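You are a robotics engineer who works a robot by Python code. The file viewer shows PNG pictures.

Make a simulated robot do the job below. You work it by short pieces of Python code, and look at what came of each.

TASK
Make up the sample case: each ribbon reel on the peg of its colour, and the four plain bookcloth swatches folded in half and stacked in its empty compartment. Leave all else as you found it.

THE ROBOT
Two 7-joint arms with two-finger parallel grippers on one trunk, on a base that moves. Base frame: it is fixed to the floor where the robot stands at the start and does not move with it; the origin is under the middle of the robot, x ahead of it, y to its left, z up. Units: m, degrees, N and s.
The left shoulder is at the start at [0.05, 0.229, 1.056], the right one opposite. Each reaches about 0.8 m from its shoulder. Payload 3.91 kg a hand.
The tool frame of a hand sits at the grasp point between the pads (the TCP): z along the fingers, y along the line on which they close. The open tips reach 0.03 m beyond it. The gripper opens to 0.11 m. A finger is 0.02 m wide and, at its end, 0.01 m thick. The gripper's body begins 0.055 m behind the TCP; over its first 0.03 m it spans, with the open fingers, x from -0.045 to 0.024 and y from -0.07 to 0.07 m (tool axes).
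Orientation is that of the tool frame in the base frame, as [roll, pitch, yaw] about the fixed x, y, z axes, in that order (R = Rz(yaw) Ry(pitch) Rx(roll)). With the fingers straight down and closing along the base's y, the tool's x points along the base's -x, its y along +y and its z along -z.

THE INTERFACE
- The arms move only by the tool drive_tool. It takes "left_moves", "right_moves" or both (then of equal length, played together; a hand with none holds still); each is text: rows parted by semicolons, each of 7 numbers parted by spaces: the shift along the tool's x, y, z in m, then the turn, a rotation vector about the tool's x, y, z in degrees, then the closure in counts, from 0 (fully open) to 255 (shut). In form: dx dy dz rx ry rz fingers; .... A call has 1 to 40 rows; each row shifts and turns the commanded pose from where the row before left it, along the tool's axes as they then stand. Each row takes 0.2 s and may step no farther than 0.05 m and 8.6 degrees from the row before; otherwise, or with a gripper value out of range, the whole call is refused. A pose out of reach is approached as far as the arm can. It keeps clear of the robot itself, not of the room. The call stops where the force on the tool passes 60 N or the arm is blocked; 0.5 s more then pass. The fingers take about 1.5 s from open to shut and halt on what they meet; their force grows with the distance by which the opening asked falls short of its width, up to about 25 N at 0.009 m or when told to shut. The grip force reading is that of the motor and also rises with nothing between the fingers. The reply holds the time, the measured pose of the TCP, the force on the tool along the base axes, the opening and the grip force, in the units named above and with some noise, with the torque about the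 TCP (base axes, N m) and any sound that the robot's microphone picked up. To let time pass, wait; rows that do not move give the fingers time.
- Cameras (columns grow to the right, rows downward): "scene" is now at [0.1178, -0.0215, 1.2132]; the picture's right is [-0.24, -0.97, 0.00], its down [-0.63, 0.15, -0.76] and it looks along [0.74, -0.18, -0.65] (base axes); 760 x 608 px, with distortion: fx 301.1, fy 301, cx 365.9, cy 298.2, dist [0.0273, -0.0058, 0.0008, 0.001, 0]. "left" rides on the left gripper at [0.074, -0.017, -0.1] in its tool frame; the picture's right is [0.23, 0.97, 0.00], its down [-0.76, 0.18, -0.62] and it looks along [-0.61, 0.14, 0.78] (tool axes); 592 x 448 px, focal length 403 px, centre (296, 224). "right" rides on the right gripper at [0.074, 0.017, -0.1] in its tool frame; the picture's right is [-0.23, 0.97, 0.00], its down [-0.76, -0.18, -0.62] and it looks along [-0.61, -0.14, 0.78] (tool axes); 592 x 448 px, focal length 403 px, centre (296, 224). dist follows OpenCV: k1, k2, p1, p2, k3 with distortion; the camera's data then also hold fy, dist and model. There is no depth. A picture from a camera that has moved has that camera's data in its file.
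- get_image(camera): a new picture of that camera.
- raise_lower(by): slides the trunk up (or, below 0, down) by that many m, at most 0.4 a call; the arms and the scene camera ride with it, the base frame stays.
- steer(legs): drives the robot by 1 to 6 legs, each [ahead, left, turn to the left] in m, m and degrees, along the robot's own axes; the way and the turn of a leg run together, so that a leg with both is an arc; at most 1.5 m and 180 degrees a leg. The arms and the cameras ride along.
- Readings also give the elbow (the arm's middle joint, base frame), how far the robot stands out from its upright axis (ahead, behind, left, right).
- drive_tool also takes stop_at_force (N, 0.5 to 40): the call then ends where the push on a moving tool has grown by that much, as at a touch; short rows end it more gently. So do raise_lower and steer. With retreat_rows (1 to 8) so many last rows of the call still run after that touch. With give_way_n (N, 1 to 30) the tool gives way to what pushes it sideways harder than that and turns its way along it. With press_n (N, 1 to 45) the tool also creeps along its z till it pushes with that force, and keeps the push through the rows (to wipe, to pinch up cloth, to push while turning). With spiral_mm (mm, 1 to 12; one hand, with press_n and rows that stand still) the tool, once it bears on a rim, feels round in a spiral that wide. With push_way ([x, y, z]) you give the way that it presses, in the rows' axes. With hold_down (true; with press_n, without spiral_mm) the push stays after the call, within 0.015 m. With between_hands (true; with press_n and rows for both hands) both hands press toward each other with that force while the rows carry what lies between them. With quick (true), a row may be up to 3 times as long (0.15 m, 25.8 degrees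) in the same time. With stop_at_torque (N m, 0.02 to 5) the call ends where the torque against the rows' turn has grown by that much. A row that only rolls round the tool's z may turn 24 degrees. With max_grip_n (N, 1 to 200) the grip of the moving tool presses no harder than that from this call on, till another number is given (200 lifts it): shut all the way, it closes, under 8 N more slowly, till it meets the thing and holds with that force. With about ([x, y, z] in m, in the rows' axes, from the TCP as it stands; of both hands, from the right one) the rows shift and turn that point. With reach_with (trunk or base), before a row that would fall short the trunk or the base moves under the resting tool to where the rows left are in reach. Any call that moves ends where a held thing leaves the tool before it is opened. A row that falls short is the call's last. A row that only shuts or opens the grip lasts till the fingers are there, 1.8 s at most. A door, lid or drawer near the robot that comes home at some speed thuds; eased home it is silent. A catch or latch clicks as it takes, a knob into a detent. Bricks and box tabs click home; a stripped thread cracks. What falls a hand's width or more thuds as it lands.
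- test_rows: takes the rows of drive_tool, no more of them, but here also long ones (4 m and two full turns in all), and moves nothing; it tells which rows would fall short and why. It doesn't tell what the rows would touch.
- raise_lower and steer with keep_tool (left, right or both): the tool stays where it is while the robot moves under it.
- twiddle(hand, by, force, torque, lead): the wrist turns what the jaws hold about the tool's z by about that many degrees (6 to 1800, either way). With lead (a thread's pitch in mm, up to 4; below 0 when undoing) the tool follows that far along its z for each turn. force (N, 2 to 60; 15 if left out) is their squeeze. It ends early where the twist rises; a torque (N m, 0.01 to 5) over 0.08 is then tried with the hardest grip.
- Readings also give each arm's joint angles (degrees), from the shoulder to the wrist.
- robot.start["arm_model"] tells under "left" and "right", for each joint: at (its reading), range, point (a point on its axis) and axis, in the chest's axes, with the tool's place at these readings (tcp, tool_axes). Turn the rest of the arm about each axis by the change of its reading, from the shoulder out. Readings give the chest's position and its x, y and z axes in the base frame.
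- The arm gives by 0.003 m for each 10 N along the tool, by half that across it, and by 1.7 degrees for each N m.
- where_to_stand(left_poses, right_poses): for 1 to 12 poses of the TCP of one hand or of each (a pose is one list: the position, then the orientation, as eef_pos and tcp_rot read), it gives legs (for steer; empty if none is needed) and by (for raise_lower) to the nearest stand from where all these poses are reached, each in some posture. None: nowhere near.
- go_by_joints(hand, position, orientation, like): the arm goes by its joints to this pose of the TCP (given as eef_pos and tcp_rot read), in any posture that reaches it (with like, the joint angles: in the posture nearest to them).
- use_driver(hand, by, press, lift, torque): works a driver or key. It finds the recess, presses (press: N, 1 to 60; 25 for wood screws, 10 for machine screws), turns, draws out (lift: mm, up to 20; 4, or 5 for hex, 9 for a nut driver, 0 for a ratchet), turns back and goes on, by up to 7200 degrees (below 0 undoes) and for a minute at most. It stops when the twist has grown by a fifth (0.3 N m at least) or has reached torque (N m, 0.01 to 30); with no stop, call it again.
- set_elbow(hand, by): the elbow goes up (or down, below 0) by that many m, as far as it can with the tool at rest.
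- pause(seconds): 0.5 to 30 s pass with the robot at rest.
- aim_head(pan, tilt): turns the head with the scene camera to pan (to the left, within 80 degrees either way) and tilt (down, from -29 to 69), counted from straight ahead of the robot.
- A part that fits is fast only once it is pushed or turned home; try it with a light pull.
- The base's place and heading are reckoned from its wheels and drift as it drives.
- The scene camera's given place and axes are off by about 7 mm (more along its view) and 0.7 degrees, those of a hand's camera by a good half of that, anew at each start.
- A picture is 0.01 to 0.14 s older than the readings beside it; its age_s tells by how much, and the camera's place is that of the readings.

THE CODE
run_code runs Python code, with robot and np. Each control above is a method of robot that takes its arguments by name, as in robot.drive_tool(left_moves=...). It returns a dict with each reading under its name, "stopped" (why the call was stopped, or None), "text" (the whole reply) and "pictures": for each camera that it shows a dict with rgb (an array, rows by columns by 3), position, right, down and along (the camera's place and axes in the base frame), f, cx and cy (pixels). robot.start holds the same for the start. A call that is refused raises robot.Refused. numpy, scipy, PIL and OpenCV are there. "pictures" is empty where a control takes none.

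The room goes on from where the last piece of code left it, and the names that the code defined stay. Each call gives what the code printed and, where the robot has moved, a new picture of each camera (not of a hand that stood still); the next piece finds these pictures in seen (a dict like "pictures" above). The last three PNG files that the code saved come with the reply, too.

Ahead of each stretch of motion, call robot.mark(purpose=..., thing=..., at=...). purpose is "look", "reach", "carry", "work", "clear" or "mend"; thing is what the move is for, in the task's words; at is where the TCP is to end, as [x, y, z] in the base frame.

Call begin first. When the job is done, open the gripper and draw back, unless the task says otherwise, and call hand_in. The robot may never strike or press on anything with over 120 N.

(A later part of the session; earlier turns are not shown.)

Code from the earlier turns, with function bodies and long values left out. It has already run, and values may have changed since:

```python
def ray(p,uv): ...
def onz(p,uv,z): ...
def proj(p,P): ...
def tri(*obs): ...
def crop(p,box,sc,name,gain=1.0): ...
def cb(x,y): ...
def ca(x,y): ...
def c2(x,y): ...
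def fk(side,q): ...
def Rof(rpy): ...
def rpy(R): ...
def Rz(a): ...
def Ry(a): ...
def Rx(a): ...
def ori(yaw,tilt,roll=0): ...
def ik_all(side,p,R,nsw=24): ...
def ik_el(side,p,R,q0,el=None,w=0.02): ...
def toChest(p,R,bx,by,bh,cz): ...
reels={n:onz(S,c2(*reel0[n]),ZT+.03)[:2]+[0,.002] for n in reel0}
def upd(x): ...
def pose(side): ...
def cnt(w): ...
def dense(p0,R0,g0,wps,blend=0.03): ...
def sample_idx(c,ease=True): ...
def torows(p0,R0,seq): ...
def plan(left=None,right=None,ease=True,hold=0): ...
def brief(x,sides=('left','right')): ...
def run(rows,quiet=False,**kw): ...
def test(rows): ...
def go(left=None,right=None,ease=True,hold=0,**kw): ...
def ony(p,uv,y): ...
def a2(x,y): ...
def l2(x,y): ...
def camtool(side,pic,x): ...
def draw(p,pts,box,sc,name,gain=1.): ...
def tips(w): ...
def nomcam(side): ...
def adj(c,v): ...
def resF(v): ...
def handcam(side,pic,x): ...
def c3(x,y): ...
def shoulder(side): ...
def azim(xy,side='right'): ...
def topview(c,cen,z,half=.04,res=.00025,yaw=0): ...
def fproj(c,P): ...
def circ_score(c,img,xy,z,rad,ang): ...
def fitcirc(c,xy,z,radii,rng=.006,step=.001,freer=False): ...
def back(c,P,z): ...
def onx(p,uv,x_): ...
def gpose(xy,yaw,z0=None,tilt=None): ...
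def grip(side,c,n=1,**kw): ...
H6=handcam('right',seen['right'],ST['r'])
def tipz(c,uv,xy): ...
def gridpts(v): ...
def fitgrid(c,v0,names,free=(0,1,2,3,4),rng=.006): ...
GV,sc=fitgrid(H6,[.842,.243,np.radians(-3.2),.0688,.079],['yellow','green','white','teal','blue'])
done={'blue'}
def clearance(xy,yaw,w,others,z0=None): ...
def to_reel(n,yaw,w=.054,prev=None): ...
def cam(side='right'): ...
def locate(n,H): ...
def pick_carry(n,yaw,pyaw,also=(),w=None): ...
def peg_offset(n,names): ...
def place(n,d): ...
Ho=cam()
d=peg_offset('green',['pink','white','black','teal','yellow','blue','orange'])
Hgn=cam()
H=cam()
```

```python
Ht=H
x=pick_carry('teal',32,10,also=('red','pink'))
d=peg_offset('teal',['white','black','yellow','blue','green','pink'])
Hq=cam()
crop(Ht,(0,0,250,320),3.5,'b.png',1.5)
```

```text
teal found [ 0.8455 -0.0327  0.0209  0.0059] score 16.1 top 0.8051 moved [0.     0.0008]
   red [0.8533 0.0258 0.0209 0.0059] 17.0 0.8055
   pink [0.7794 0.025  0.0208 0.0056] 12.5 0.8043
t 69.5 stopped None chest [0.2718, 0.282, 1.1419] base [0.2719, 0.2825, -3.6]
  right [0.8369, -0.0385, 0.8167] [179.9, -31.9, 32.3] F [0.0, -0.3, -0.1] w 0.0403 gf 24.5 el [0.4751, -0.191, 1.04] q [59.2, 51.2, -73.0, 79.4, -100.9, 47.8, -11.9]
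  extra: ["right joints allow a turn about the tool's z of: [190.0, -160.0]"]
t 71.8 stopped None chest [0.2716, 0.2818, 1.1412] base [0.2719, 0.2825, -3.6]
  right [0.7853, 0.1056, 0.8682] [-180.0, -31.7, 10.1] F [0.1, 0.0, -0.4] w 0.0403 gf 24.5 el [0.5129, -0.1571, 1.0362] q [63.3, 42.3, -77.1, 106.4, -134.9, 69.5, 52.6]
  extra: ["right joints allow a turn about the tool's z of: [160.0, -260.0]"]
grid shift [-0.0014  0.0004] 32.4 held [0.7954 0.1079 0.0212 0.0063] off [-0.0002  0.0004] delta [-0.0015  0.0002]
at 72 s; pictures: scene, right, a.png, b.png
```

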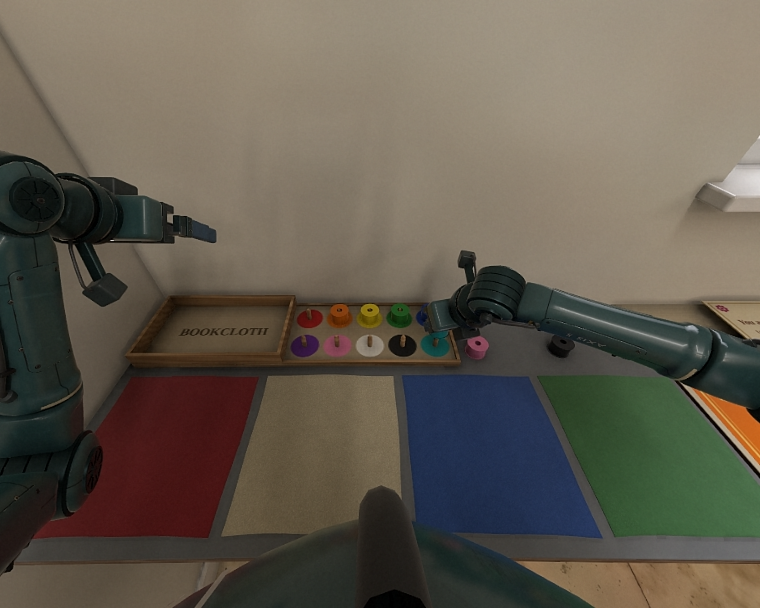

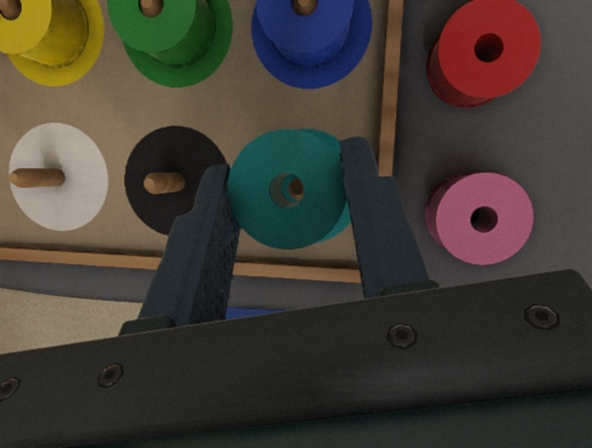

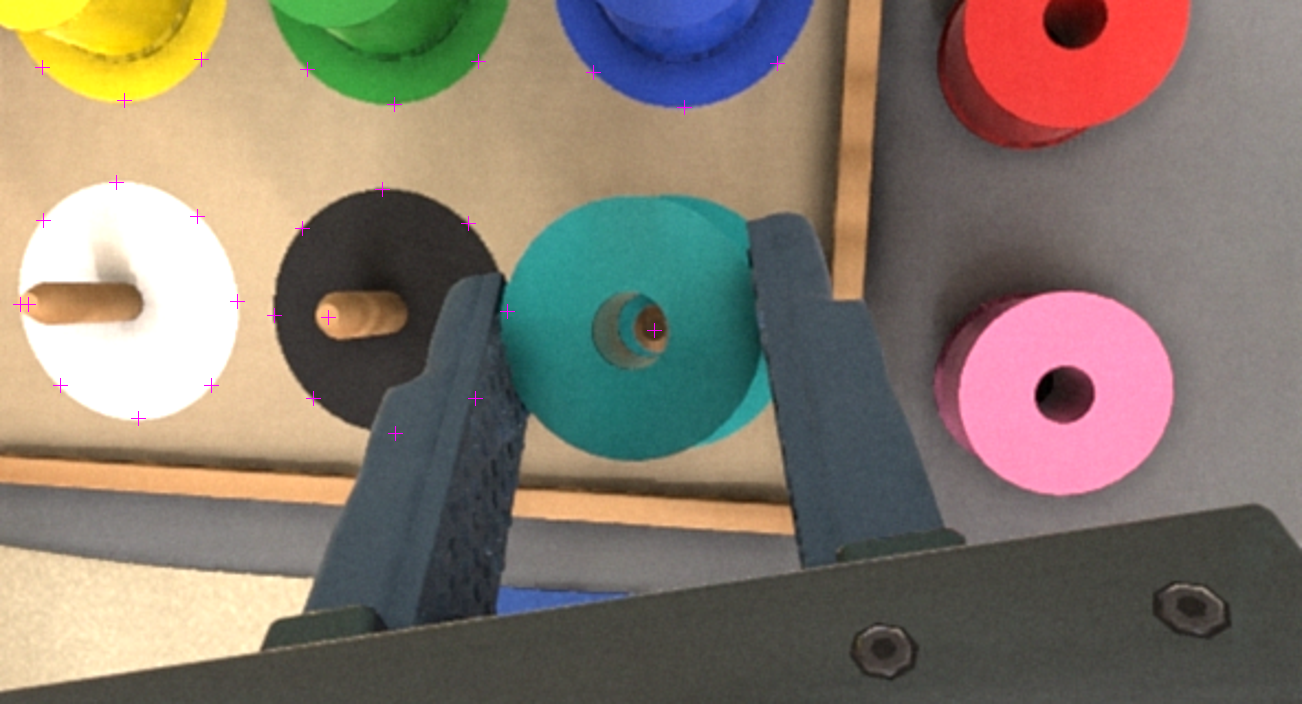

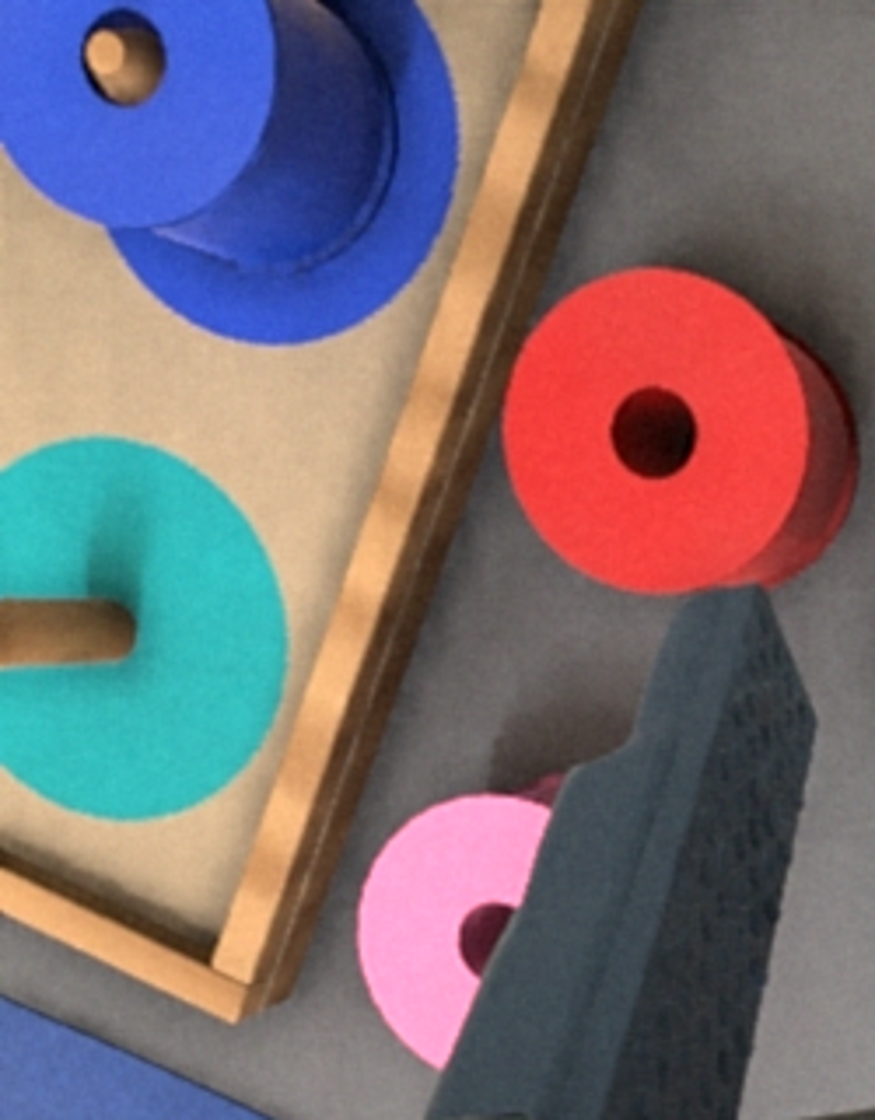

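```python
place('teal',d)
print(clearance(reels['red'],59,.05,[reels['pink']]))
x=to_reel('red',59,w=.05,prev='teal')
H=cam();print(locate('red',H))
p,R=gpose(reels['red'],59)
pts=[fproj(H,np.r_[(p+R@[a,sg*b,z])[:2],.795]) for sg in(-1,1) for a,z in((.01,.03),(-.01,.03),(-.01,.018)) for b in(.025,.0355)]
draw(H,pts,(100,40,500,320),3,'a.png',1.5)
```

```text
t 73.9 stopped None chest [0.2715, 0.2818, 1.1413] base [0.2719, 0.2825, -3.6]
  right [0.7838, 0.1055, 0.8243] [-179.9, -31.7, 10.1] F [-0.3, 0.0, 1.1] w 0.0403 gf 24.3 el [0.5069, -0.1521, 1.017] q [58.8, 41.2, -78.8, 103.1, -139.7, 64.9, 53.3]
  extra: ["right joints allow a turn about the tool's z of: [150.0, -270.0]"]
0.015003854621916172
t 77.3 stopped None chest [0.2716, 0.2818, 1.1416] base [0.2719, 0.2825, -3.6]
  right [0.8477, 0.017, 0.8622] [179.6, -32.3, 59.0] F [-0.2, -0.4, -0.4] w 0.0522 gf 0.0 el [0.5112, -0.166, 1.051] q [65.8, 44.3, -71.7, 72.5, -85.4, 60.4, -42.9]
  extra: ["right joints allow a turn about the tool's z of: [210.0, -130.0]"]
(array([0.8537, 0.0262, 0.021 , 0.0059]), np.float64(15.17941144198176), np.float64(0.8055984335034864))
at 77 s; pictures: scene, right, placed_teal.png, a.png
```

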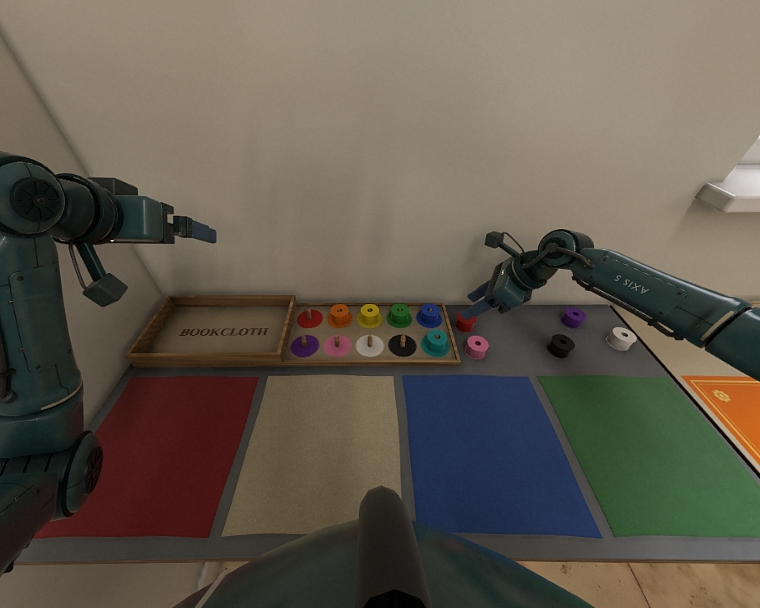

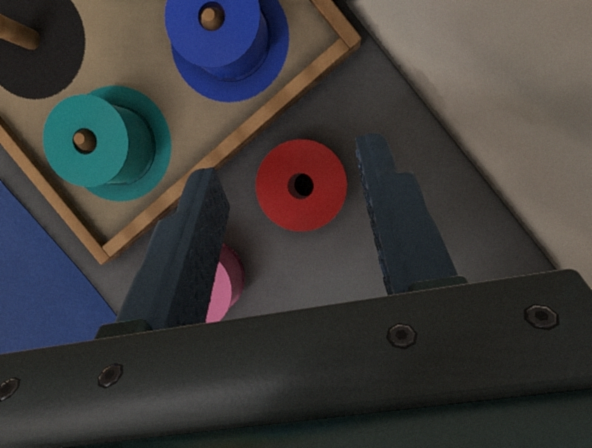

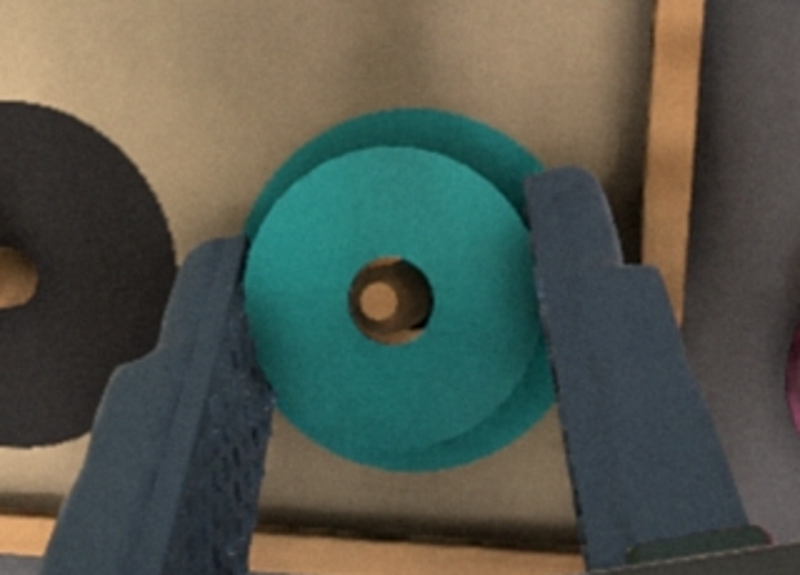

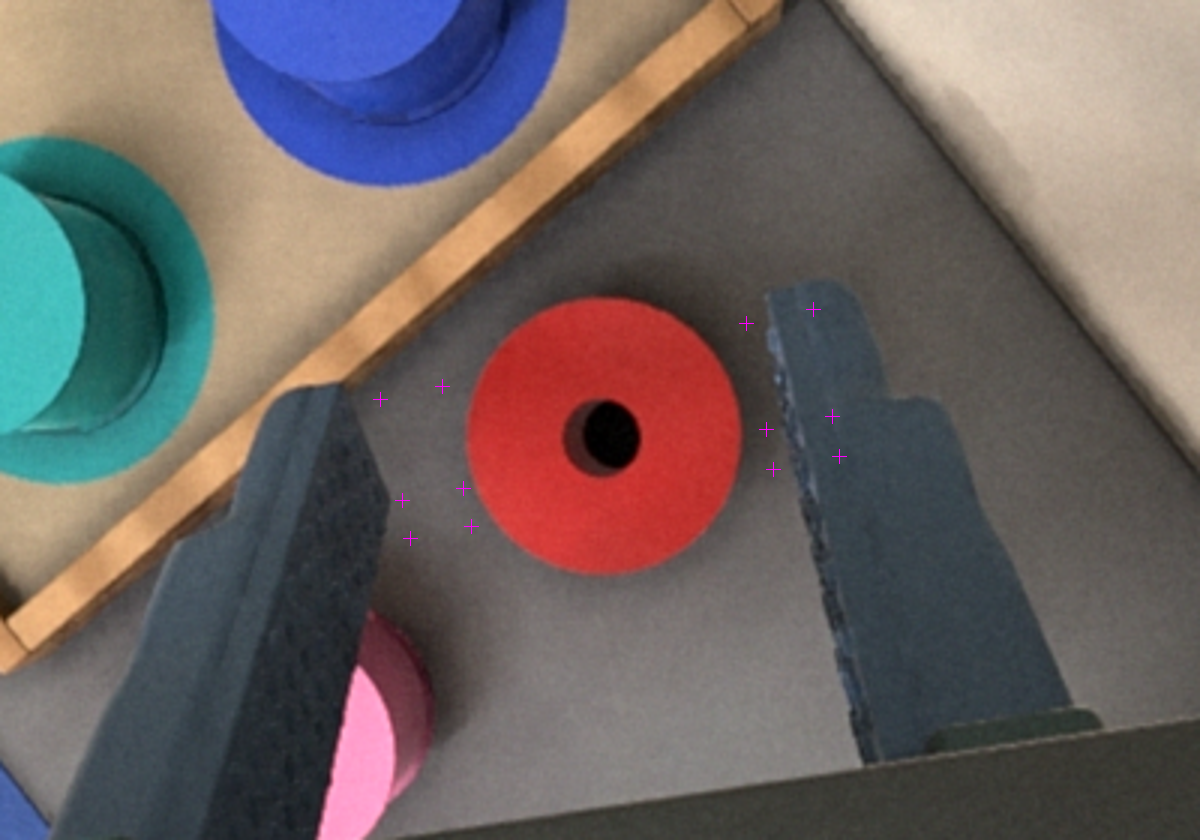

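```python
ph,Rh=gpose(gridpts(GV)['red']+[.002,.004],28,.787);print(np.linalg.norm(ph-.19*Rh[:,2]-shoulder('right')))
GV0=GV.copy();GV[:2]+=[.002,.004]
x=pick_carry('red',59,27)
d=peg_offset('red',['purple','pink','orange','yellow','red'])
Hred=cam()
```

```text
0.5813348079856664
red found [0.8537 0.0262 0.021  0.0059] score 15.5 top 0.8056 moved [0.0004 0.0004]
t 79.1 stopped None chest [0.2715, 0.2818, 1.1416] base [0.2719, 0.2825, -3.6]
  right [0.8478, 0.0165, 0.8177] [-179.9, -32.1, 59.2] F [0.0, -0.9, 0.2] w 0.0409 gf 25.4 el [0.5131, -0.155, 1.0319] q [62.0, 41.7, -72.1, 67.4, -85.1, 57.2, -47.6]
  extra: ["right joints allow a turn about the tool's z of: [220.0, -120.0]"]
t 82.3 stopped None chest [0.2719, 0.2821, 1.1425] base [0.2719, 0.2825, -3.6]
  right [0.8819, 0.378, 0.8666] [179.7, -32.0, 26.9] F [-0.3, -0.1, -0.1] w 0.0409 gf 24.7 el [0.602, 0.102, 1.0589] q [73.8, -9.5, -84.9, 48.4, -124.2, 57.4, 33.1]
  extra: ["right joints allow a turn about the tool's z of: [160.0, -210.0]"]
grid shift [ 0.0007 -0.0003] 13.8 held [0.8917 0.3831 0.0211 0.0061] off [0.0003 0.0004] delta [-0.0006 -0.001 ]
at 82 s; pictures: scene, right, a.png
```

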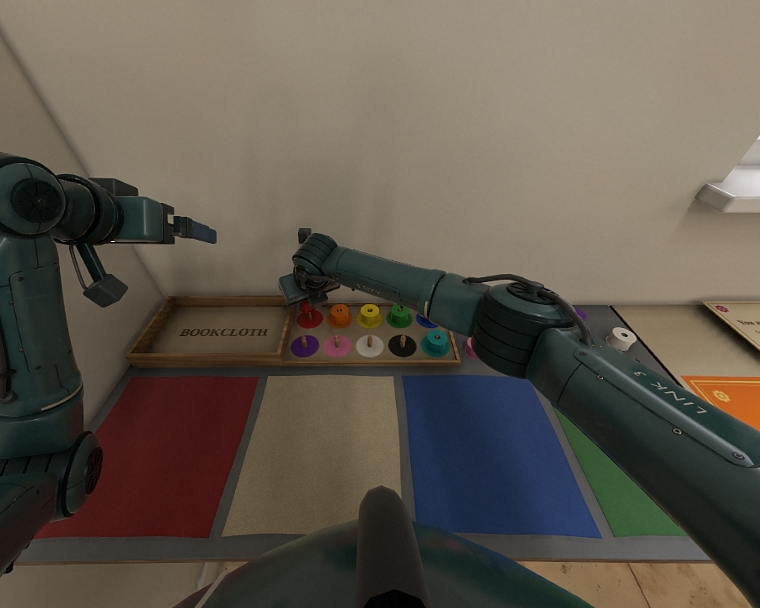

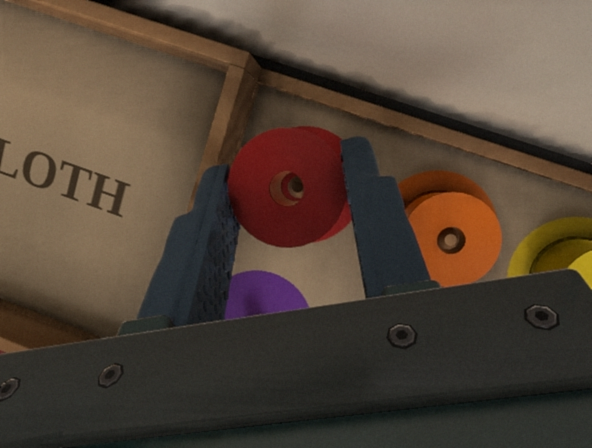

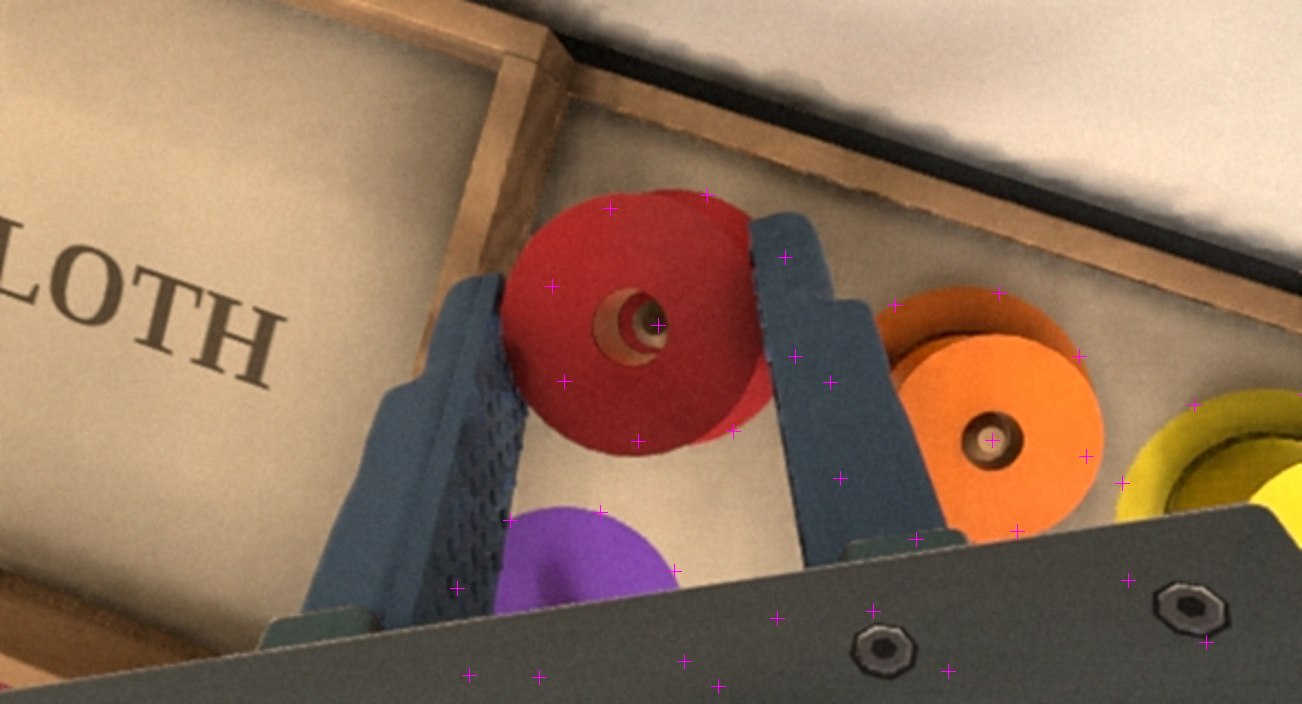

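```python
print('wall top inner corner',tri((Ho,(66,32)),(Hred,(228,65))),'outer',tri((Ho,(80,35)),(Hred,(244,68))),'far outer',tri((Ho,(82,19)),(Hred,(248,52))))
def to_reel(n,yaw,w=.054,prev=None,wo=.052):
    p0,R0=pose('right');p,R=gpose(reels[n],yaw)
    robot.mark(purpose="clear",thing=prev+" ribbon reel",at=[float(a) for a in p0+[0,0,.05]])
    grip('right',cnt(wo),quiet=True)
    robot.mark(purpose="reach",thing=n+" ribbon reel",at=[float(a) for a in p])
    return go(right=[dict(p=p0+[0,0,.055],v=.025,b=.022),dict(p=p+[0,0,.062],R=R,g=cnt(w),b=.015),dict(p=p+[0,0,.045],v=.025)])
place('red',d)
to_reel('purple',-20,w=.056,prev='red',wo=.0475)
x=pick_carry('purple',-20,15,also=('white',))
d=peg_offset('purple',['pink','white','red','orange','yellow'])
Hpur=cam()
```

```text
wall top inner corner (array([0.934 , 0.4271, 0.8142]), [0.0002, 0.0002]) outer (array([0.9339, 0.4196, 0.8149]), [0.0003, 0.0003]) far outer (array([0.941 , 0.4198, 0.8142]), [0.0003, 0.0003])
t 84.4 stopped None chest [0.2712, 0.2818, 1.1423] base [0.2719, 0.2825, -3.6]
  right [0.8813, 0.377, 0.8259] [179.8, -32.1, 27.0] F [-0.8, -0.5, 4.8] w 0.0409 gf 24.4 el [0.594, 0.112, 1.0411] q [70.0, -11.1, -86.5, 43.4, -125.6, 52.4, 31.8]
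  extra: ["right joints allow a turn about the tool's z of: [160.0, -210.0]"]
t 89.8 stopped None chest [0.2717, 0.2818, 1.143] base [0.2719, 0.2825, -3.6]
  right [0.8423, -0.2198, 0.8593] [-179.9, -31.7, -20.0] F [-0.1, 0.2, 0.1] w 0.0568 gf 0.1 el [0.4551, -0.2161, 1.0809] q [68.1, 59.2, -79.1, 72.7, -117.3, 52.3, 37.6]
  extra: ["right joints allow a turn about the tool's z of: [140.0, -210.0]"]
purple found [ 0.8518 -0.2233  0.0208  0.0059] score 12.3 top 0.8046 moved [ 0.0013 -0.0004]
   white [ 0.7868 -0.2889  0.0209  0.0059] 23.4 0.8049
t 91.7 stopped None chest [0.2716, 0.2818, 1.143] base [0.2719, 0.2825, -3.6]
  right [0.8417, -0.2192, 0.8173] [179.5, -31.8, -19.7] F [-0.1, 0.3, 0.1] w 0.0407 gf 24.3 el [0.4611, -0.208, 1.0641] q [64.0, 56.6, -79.9, 69.0, -119.6, 47.4, 38.9]
  extra: ["right joints allow a turn about the tool's z of: [140.0, -220.0]"]
t 96.2 stopped None chest [0.2715, 0.282, 1.142] base [0.2719, 0.2825, -3.6]
  right [0.7996, 0.3835, 0.8682] [-180.0, -32.5, 15.0] F [0.1, 0.5, -0.4] w 0.0407 gf 24.5 el [0.601, 0.074, 1.043] q [71.1, -4.1, -87.4, 73.7, -138.1, 72.6, 63.9]
  extra: ["right joints allow a turn about the tool's z of: [130.0, -250.0]"]
grid shift [-0.0007 -0.0006] 20.4 held [0.8101 0.3866 0.0211 0.0062] off [0.0001 0.0004] delta [ 0.0008 -0.0008]
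at 96 s; pictures: scene, right, placed_red.png, a.png
```

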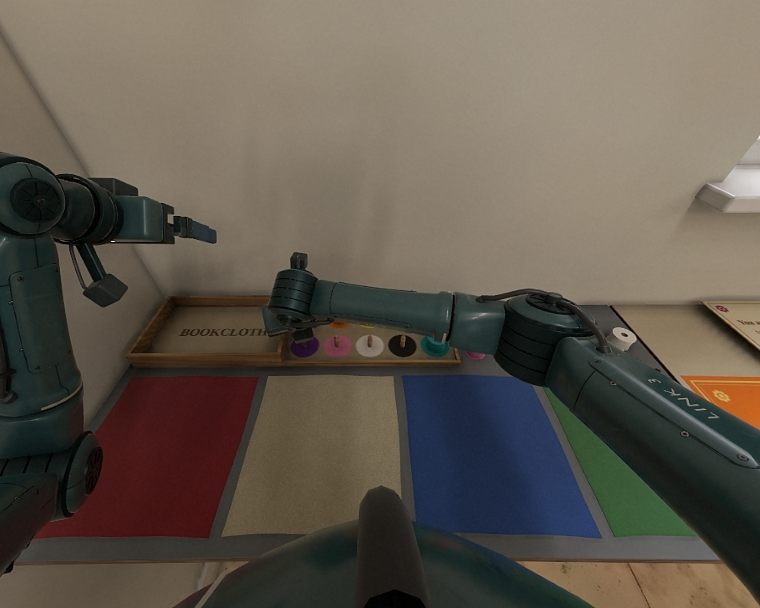

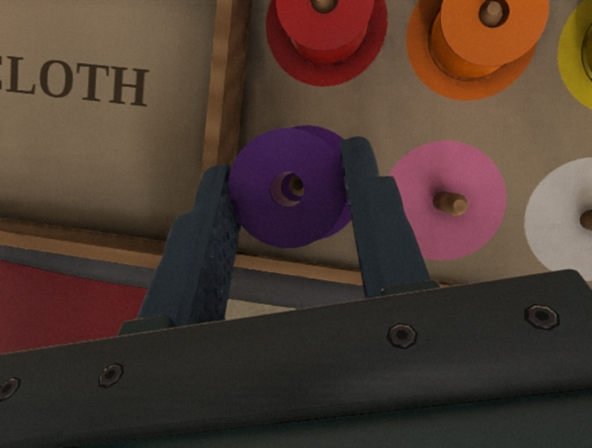

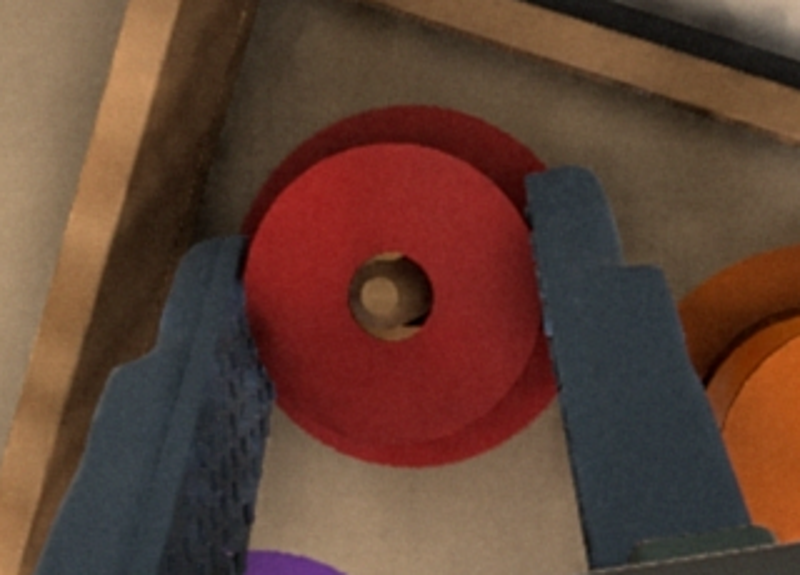

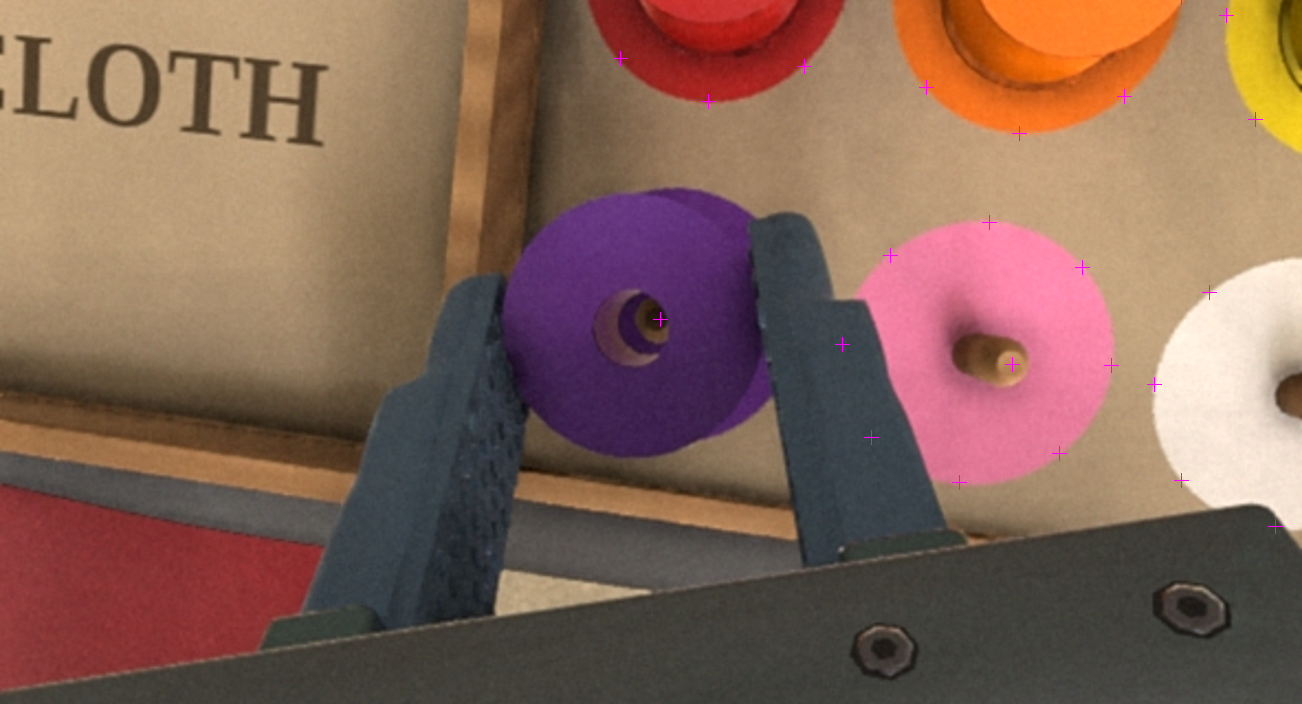

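```python
place('purple',d)
to_reel('pink',-3,w=.0485,prev='purple',wo=.0475)
GV[:2]=GV0[:2]+[0,.002]
x=pick_carry('pink',-3,14)
d=peg_offset('pink',['purple','white','black','red','orange','yellow'])
```

```text
t 98.9 stopped stopped in row 9 (right hand): the force on the tool changed by as much as was asked; the commanded pose now lies on the row's line, as far along as the tool got chest [0.2715, 0.2821, 1.1419] base [0.2719, 0.2825, -3.6]
  right [0.8001, 0.3827, 0.8257] [-179.9, -32.5, 14.9] F [0.5, 0.8, 0.7] w 0.0407 gf 24.8 el [0.5929, 0.079, 1.0238] q [67.3, -4.9, -89.9, 69.8, -141.1, 68.0, 64.4]
  extra: ["right joints allow a turn about the tool's z of: [120.0, -260.0]", "stopped in row 9 (right hand): the force on the tool changed by as much as was asked; the commanded pose now lies on the row's line, as far along as the tool got"]
t 102.6 stopped None chest [0.2716, 0.282, 1.1429] base [0.2719, 0.2825, -3.6]
  right [0.7701, 0.0251, 0.8638] [180.0, -31.9, -2.7] F [0.1, 0.2, 0.2] w 0.0476 gf 0.0 el [0.4769, -0.198, 1.0649] q [66.6, 53.3, -83.2, 110.2, -135.7, 67.2, 63.6]
  extra: ["right joints allow a turn about the tool's z of: [150.0, -260.0]"]
pink found [0.7787 0.0244 0.0209 0.0058] score 19.4 top 0.8047 moved [-0.0007 -0.0006]
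t 104.4 stopped None chest [0.2715, 0.282, 1.1429] base [0.2719, 0.2825, -3.6]
  right [0.7687, 0.0255, 0.817] [180.0, -32.0, -3.2] F [0.0, -0.1, 0.4] w 0.04 gf 23.4 el [0.4761, -0.191, 1.0441] q [61.3, 51.4, -84.7, 106.4, -141.7, 62.9, 66.0]
  extra: ["right joints allow a turn about the tool's z of: [140.0, -270.0]"]
t 107.4 stopped None chest [0.2717, 0.282, 1.1424] base [0.2719, 0.2825, -3.6]
  right [0.7956, 0.3136, 0.8666] [-180.0, -32.0, 14.3] F [-0.2, 0.0, 0.0] w 0.0398 gf 23.5 el [0.5961, 0.006, 1.0381] q [70.0, 8.5, -86.3, 86.5, -138.2, 73.9, 63.8]
  extra: ["right joints allow a turn about the tool's z of: [130.0, -260.0]"]
grid shift [0.0004 0.0005] 27.9 held [0.8052 0.3165 0.0211 0.0062] off [-0.0007  0.0003] delta [ 0.0013 -0.0002]
at 107 s; pictures: scene, right, placed_purple.png, a.png
```

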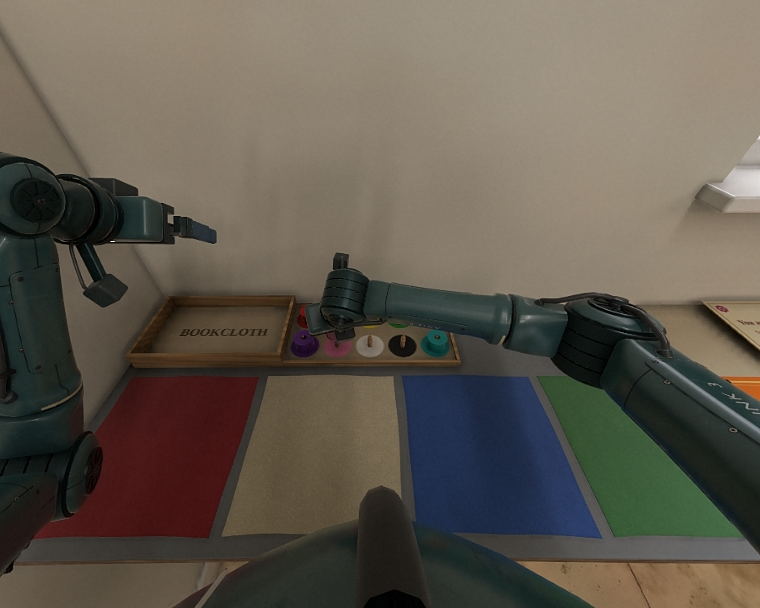

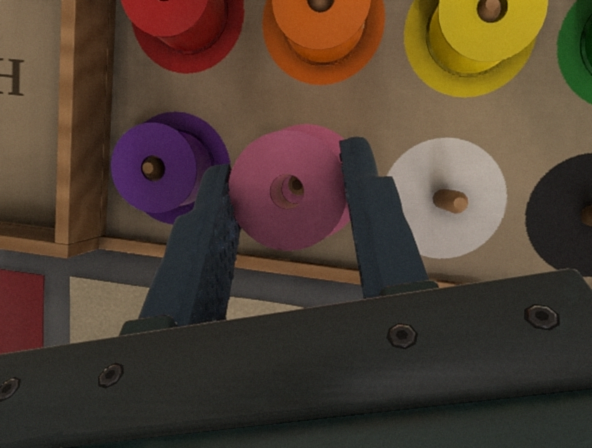

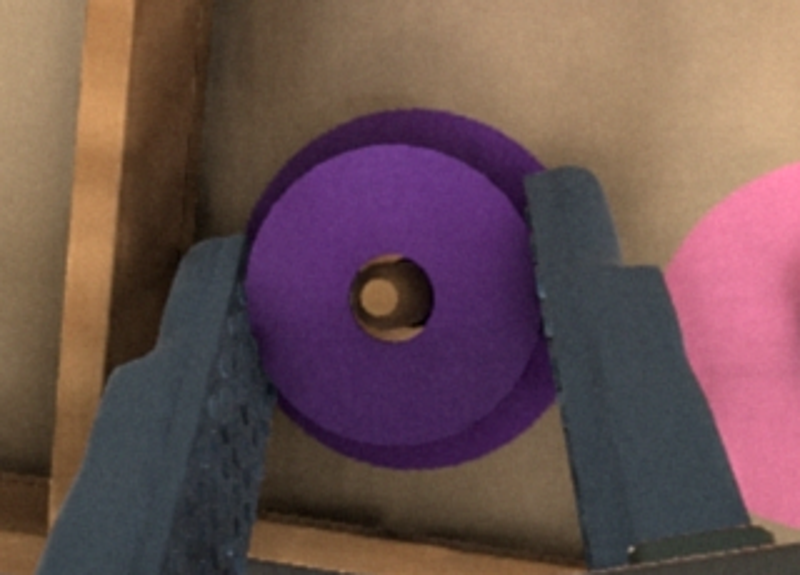

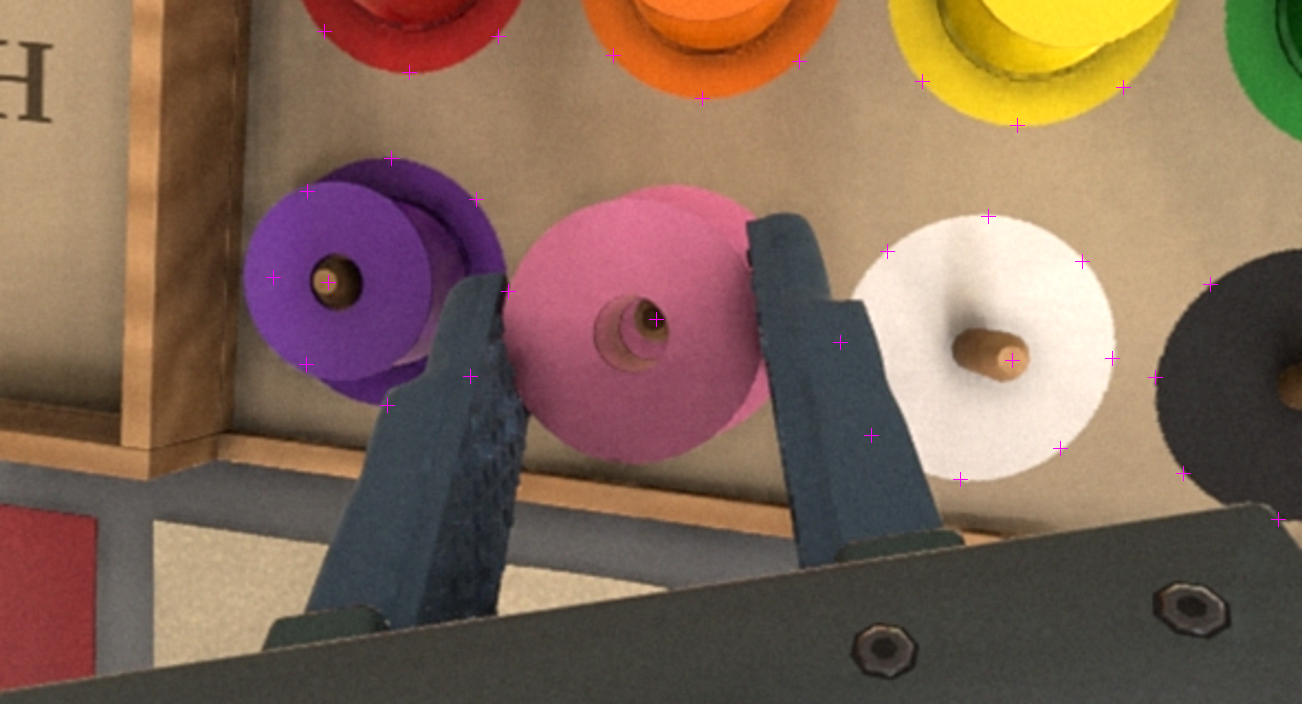

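```python
Hpk=cam()
place('pink',d)
to_reel('white',-25,w=.056,prev='pink')
x=pick_carry('white',-25,10,also=('black',))
d=peg_offset('white',['purple','pink','black','teal','orange','yellow','green'])
```

```text
t 109.6 stopped None chest [0.2714, 0.282, 1.1425] base [0.2719, 0.2825, -3.6]
  right [0.7969, 0.3135, 0.8252] [-180.0, -32.1, 14.3] F [0.2, 0.2, 2.5] w 0.0398 gf 23.0 el [0.5892, 0.0109, 1.0181] q [66.3, 7.7, -88.6, 82.6, -141.8, 69.4, 64.1]
  extra: ["right joints allow a turn about the tool's z of: [130.0, -270.0]"]
t 114.6 stopped None chest [0.2715, 0.2821, 1.1432] base [0.2719, 0.2825, -3.6]
  right [0.7741, -0.2835, 0.8638] [-179.6, -32.2, -25.2] F [-0.1, 0.6, 0.0] w 0.055 gf 0.1 el [0.3912, -0.2458, 1.0989] q [64.9, 72.6, -79.1, 81.0, -115.5, 49.0, 39.5]
  extra: ["right joints allow a turn about the tool's z of: [130.0, -210.0]"]
white found [ 0.7859 -0.2885  0.0209  0.0058] score 23.2 top 0.8051 moved [-0.001   0.0004]
   black [ 0.7635 -0.152   0.0249  0.0039] 6.1 0.8347
t 116.6 stopped None chest [0.2716, 0.2821, 1.1431] base [0.2719, 0.2825, -3.6]
  right [0.7763, -0.2844, 0.8163] [179.6, -32.0, -24.8] F [-0.1, 0.3, -0.3] w 0.0409 gf 25.0 el [0.4041, -0.2389, 1.0821] q [60.5, 68.9, -80.3, 76.0, -117.9, 43.6, 40.9]
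  extra: ["right joints allow a turn about the tool's z of: [130.0, -220.0]"]
t 120.8 stopped None chest [0.2717, 0.2822, 1.1422] base [0.2719, 0.2825, -3.6]
  right [0.7947, 0.2453, 0.8683] [179.8, -32.1, 9.9] F [0.0, -0.1, -0.4] w 0.0409 gf 25.1 el [0.5828, -0.05, 1.0402] q [69.8, 19.1, -85.7, 95.0, -138.3, 74.9, 66.0]
  extra: ["right joints allow a turn about the tool's z of: [130.0, -270.0]"]
grid shift [-0.0002 -0.0005] 33.6 held [0.805  0.2475 0.0212 0.0062] off [-0.0002  0.0004] delta [-0.0028 -0.0009]
at 121 s; pictures: scene, right, placed_pink.png, a.png
```

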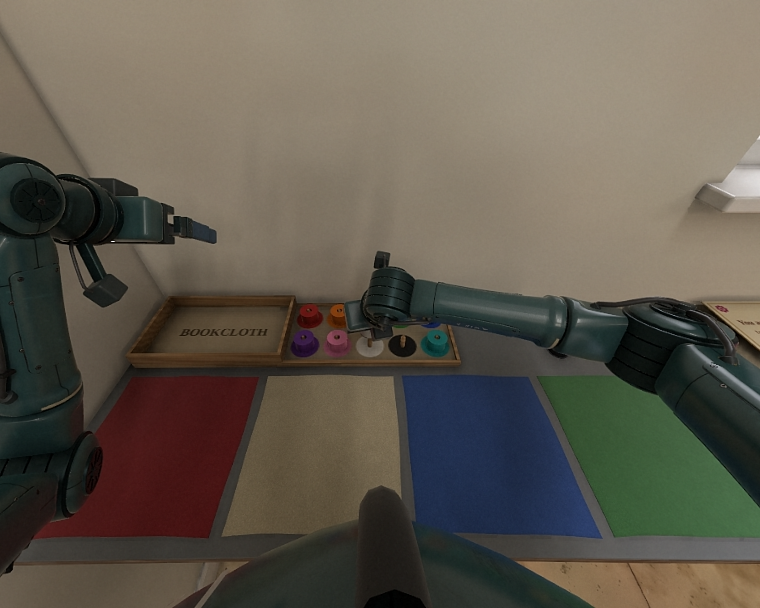

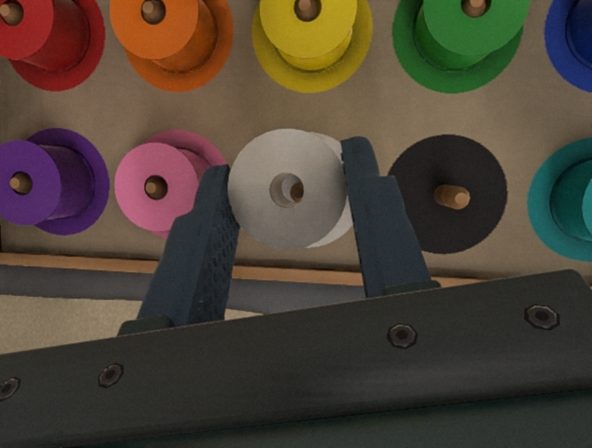

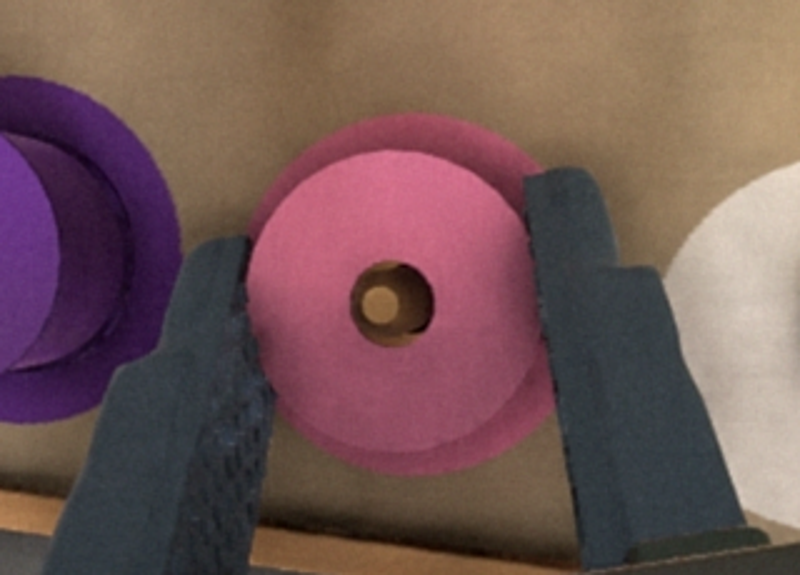

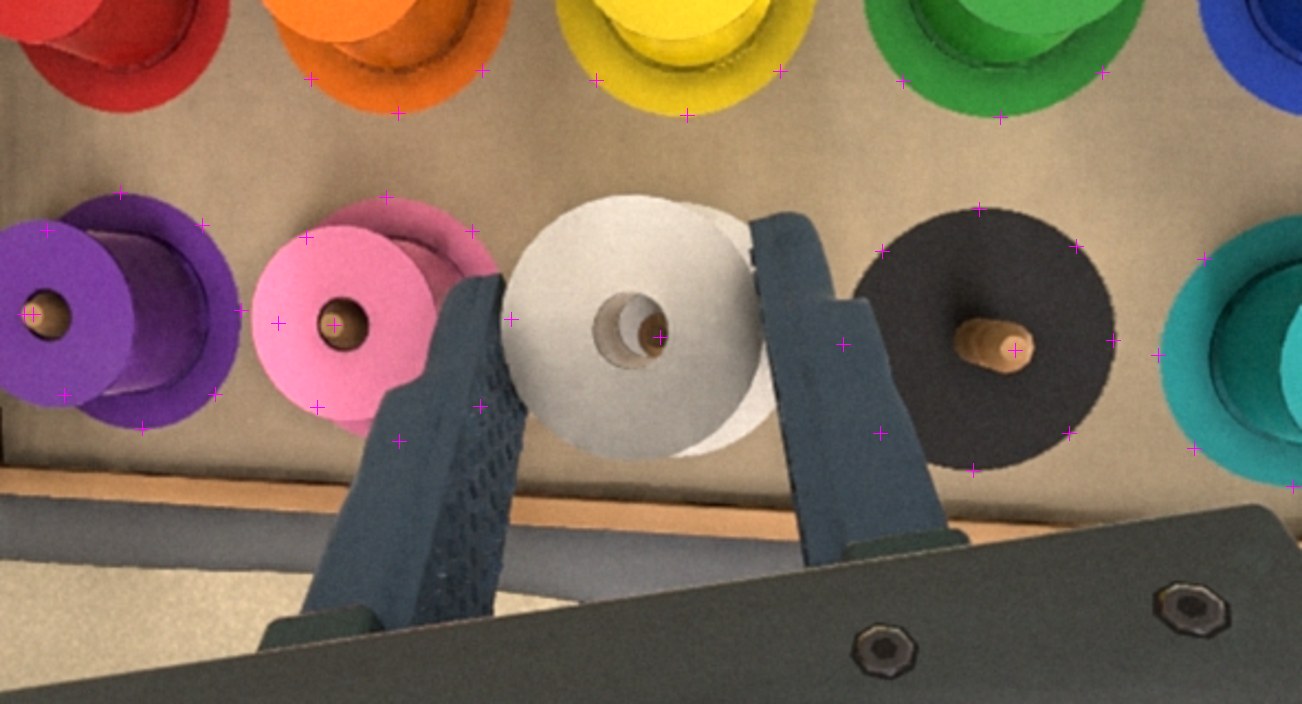

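```python
place('white',d)
reels['black']=np.array([.7745,-.151])
to_reel('black',-15,w=.056,prev='white')
GV[:2]=GV0[:2]+[-.001,.001]
x=pick_carry('black',-15,8)
d=peg_offset('black',['pink','white','teal','orange','yellow','green','blue'])
```

```text
t 123.0 stopped None chest [0.2715, 0.2822, 1.1422] base [0.2719, 0.2825, -3.6]
  right [0.792, 0.2445, 0.8248] [179.8, -32.1, 9.8] F [-0.2, 0.4, 1.1] w 0.0409 gf 24.6 el [0.5749, -0.0471, 1.0189] q [65.7, 18.6, -88.0, 92.0, -142.7, 70.8, 67.0]
  extra: ["right joints allow a turn about the tool's z of: [130.0, -280.0]"]
t 126.9 stopped None chest [0.2716, 0.2822, 1.1421] base [0.2719, 0.2825, -3.6]
  right [0.7647, -0.149, 0.8613] [-179.7, -32.1, -15.2] F [0.1, 0.4, 0.0] w 0.055 gf 0.1 el [0.4, -0.2421, 1.0929] q [64.7, 70.6, -81.0, 101.4, -127.1, 55.1, 53.7]
  extra: ["right joints allow a turn about the tool's z of: [120.0, -230.0]"]
black found [ 0.7729 -0.1515  0.0207  0.0057] score 9.2 top 0.8032 moved [-0.0016 -0.0005]
t 129.0 stopped None chest [0.2716, 0.2822, 1.1421] base [0.2719, 0.2825, -3.6]
  right [0.7623, -0.1482, 0.8168] [179.7, -32.2, -14.9] F [0.0, 0.2, 0.1] w 0.0409 gf 25.0 el [0.4059, -0.237, 1.0779] q [59.9, 68.2, -82.4, 98.2, -132.6, 50.6, 57.2]
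  extra: ["right joints allow a turn about the tool's z of: [120.0, -250.0]"]
t 132.3 stopped None chest [0.2715, 0.282, 1.1413] base [0.2719, 0.2825, -3.6]
  right [0.7875, 0.1753, 0.8697] [-179.5, -31.7, 8.1] F [0.0, 0.2, -0.2] w 0.0409 gf 25.6 el [0.5561, -0.1088, 1.047] q [69.5, 31.2, -85.0, 102.7, -136.3, 72.4, 64.0]
  extra: ["right joints allow a turn about the tool's z of: [140.0, -270.0]"]
grid shift [-0.0001 -0.0001] 30.2 held [0.798  0.177  0.0211 0.0061] off [0.0001 0.0001] delta [-0.0001  0.0002]
at 132 s; pictures: scene, right, placed_white.png, a.png
```

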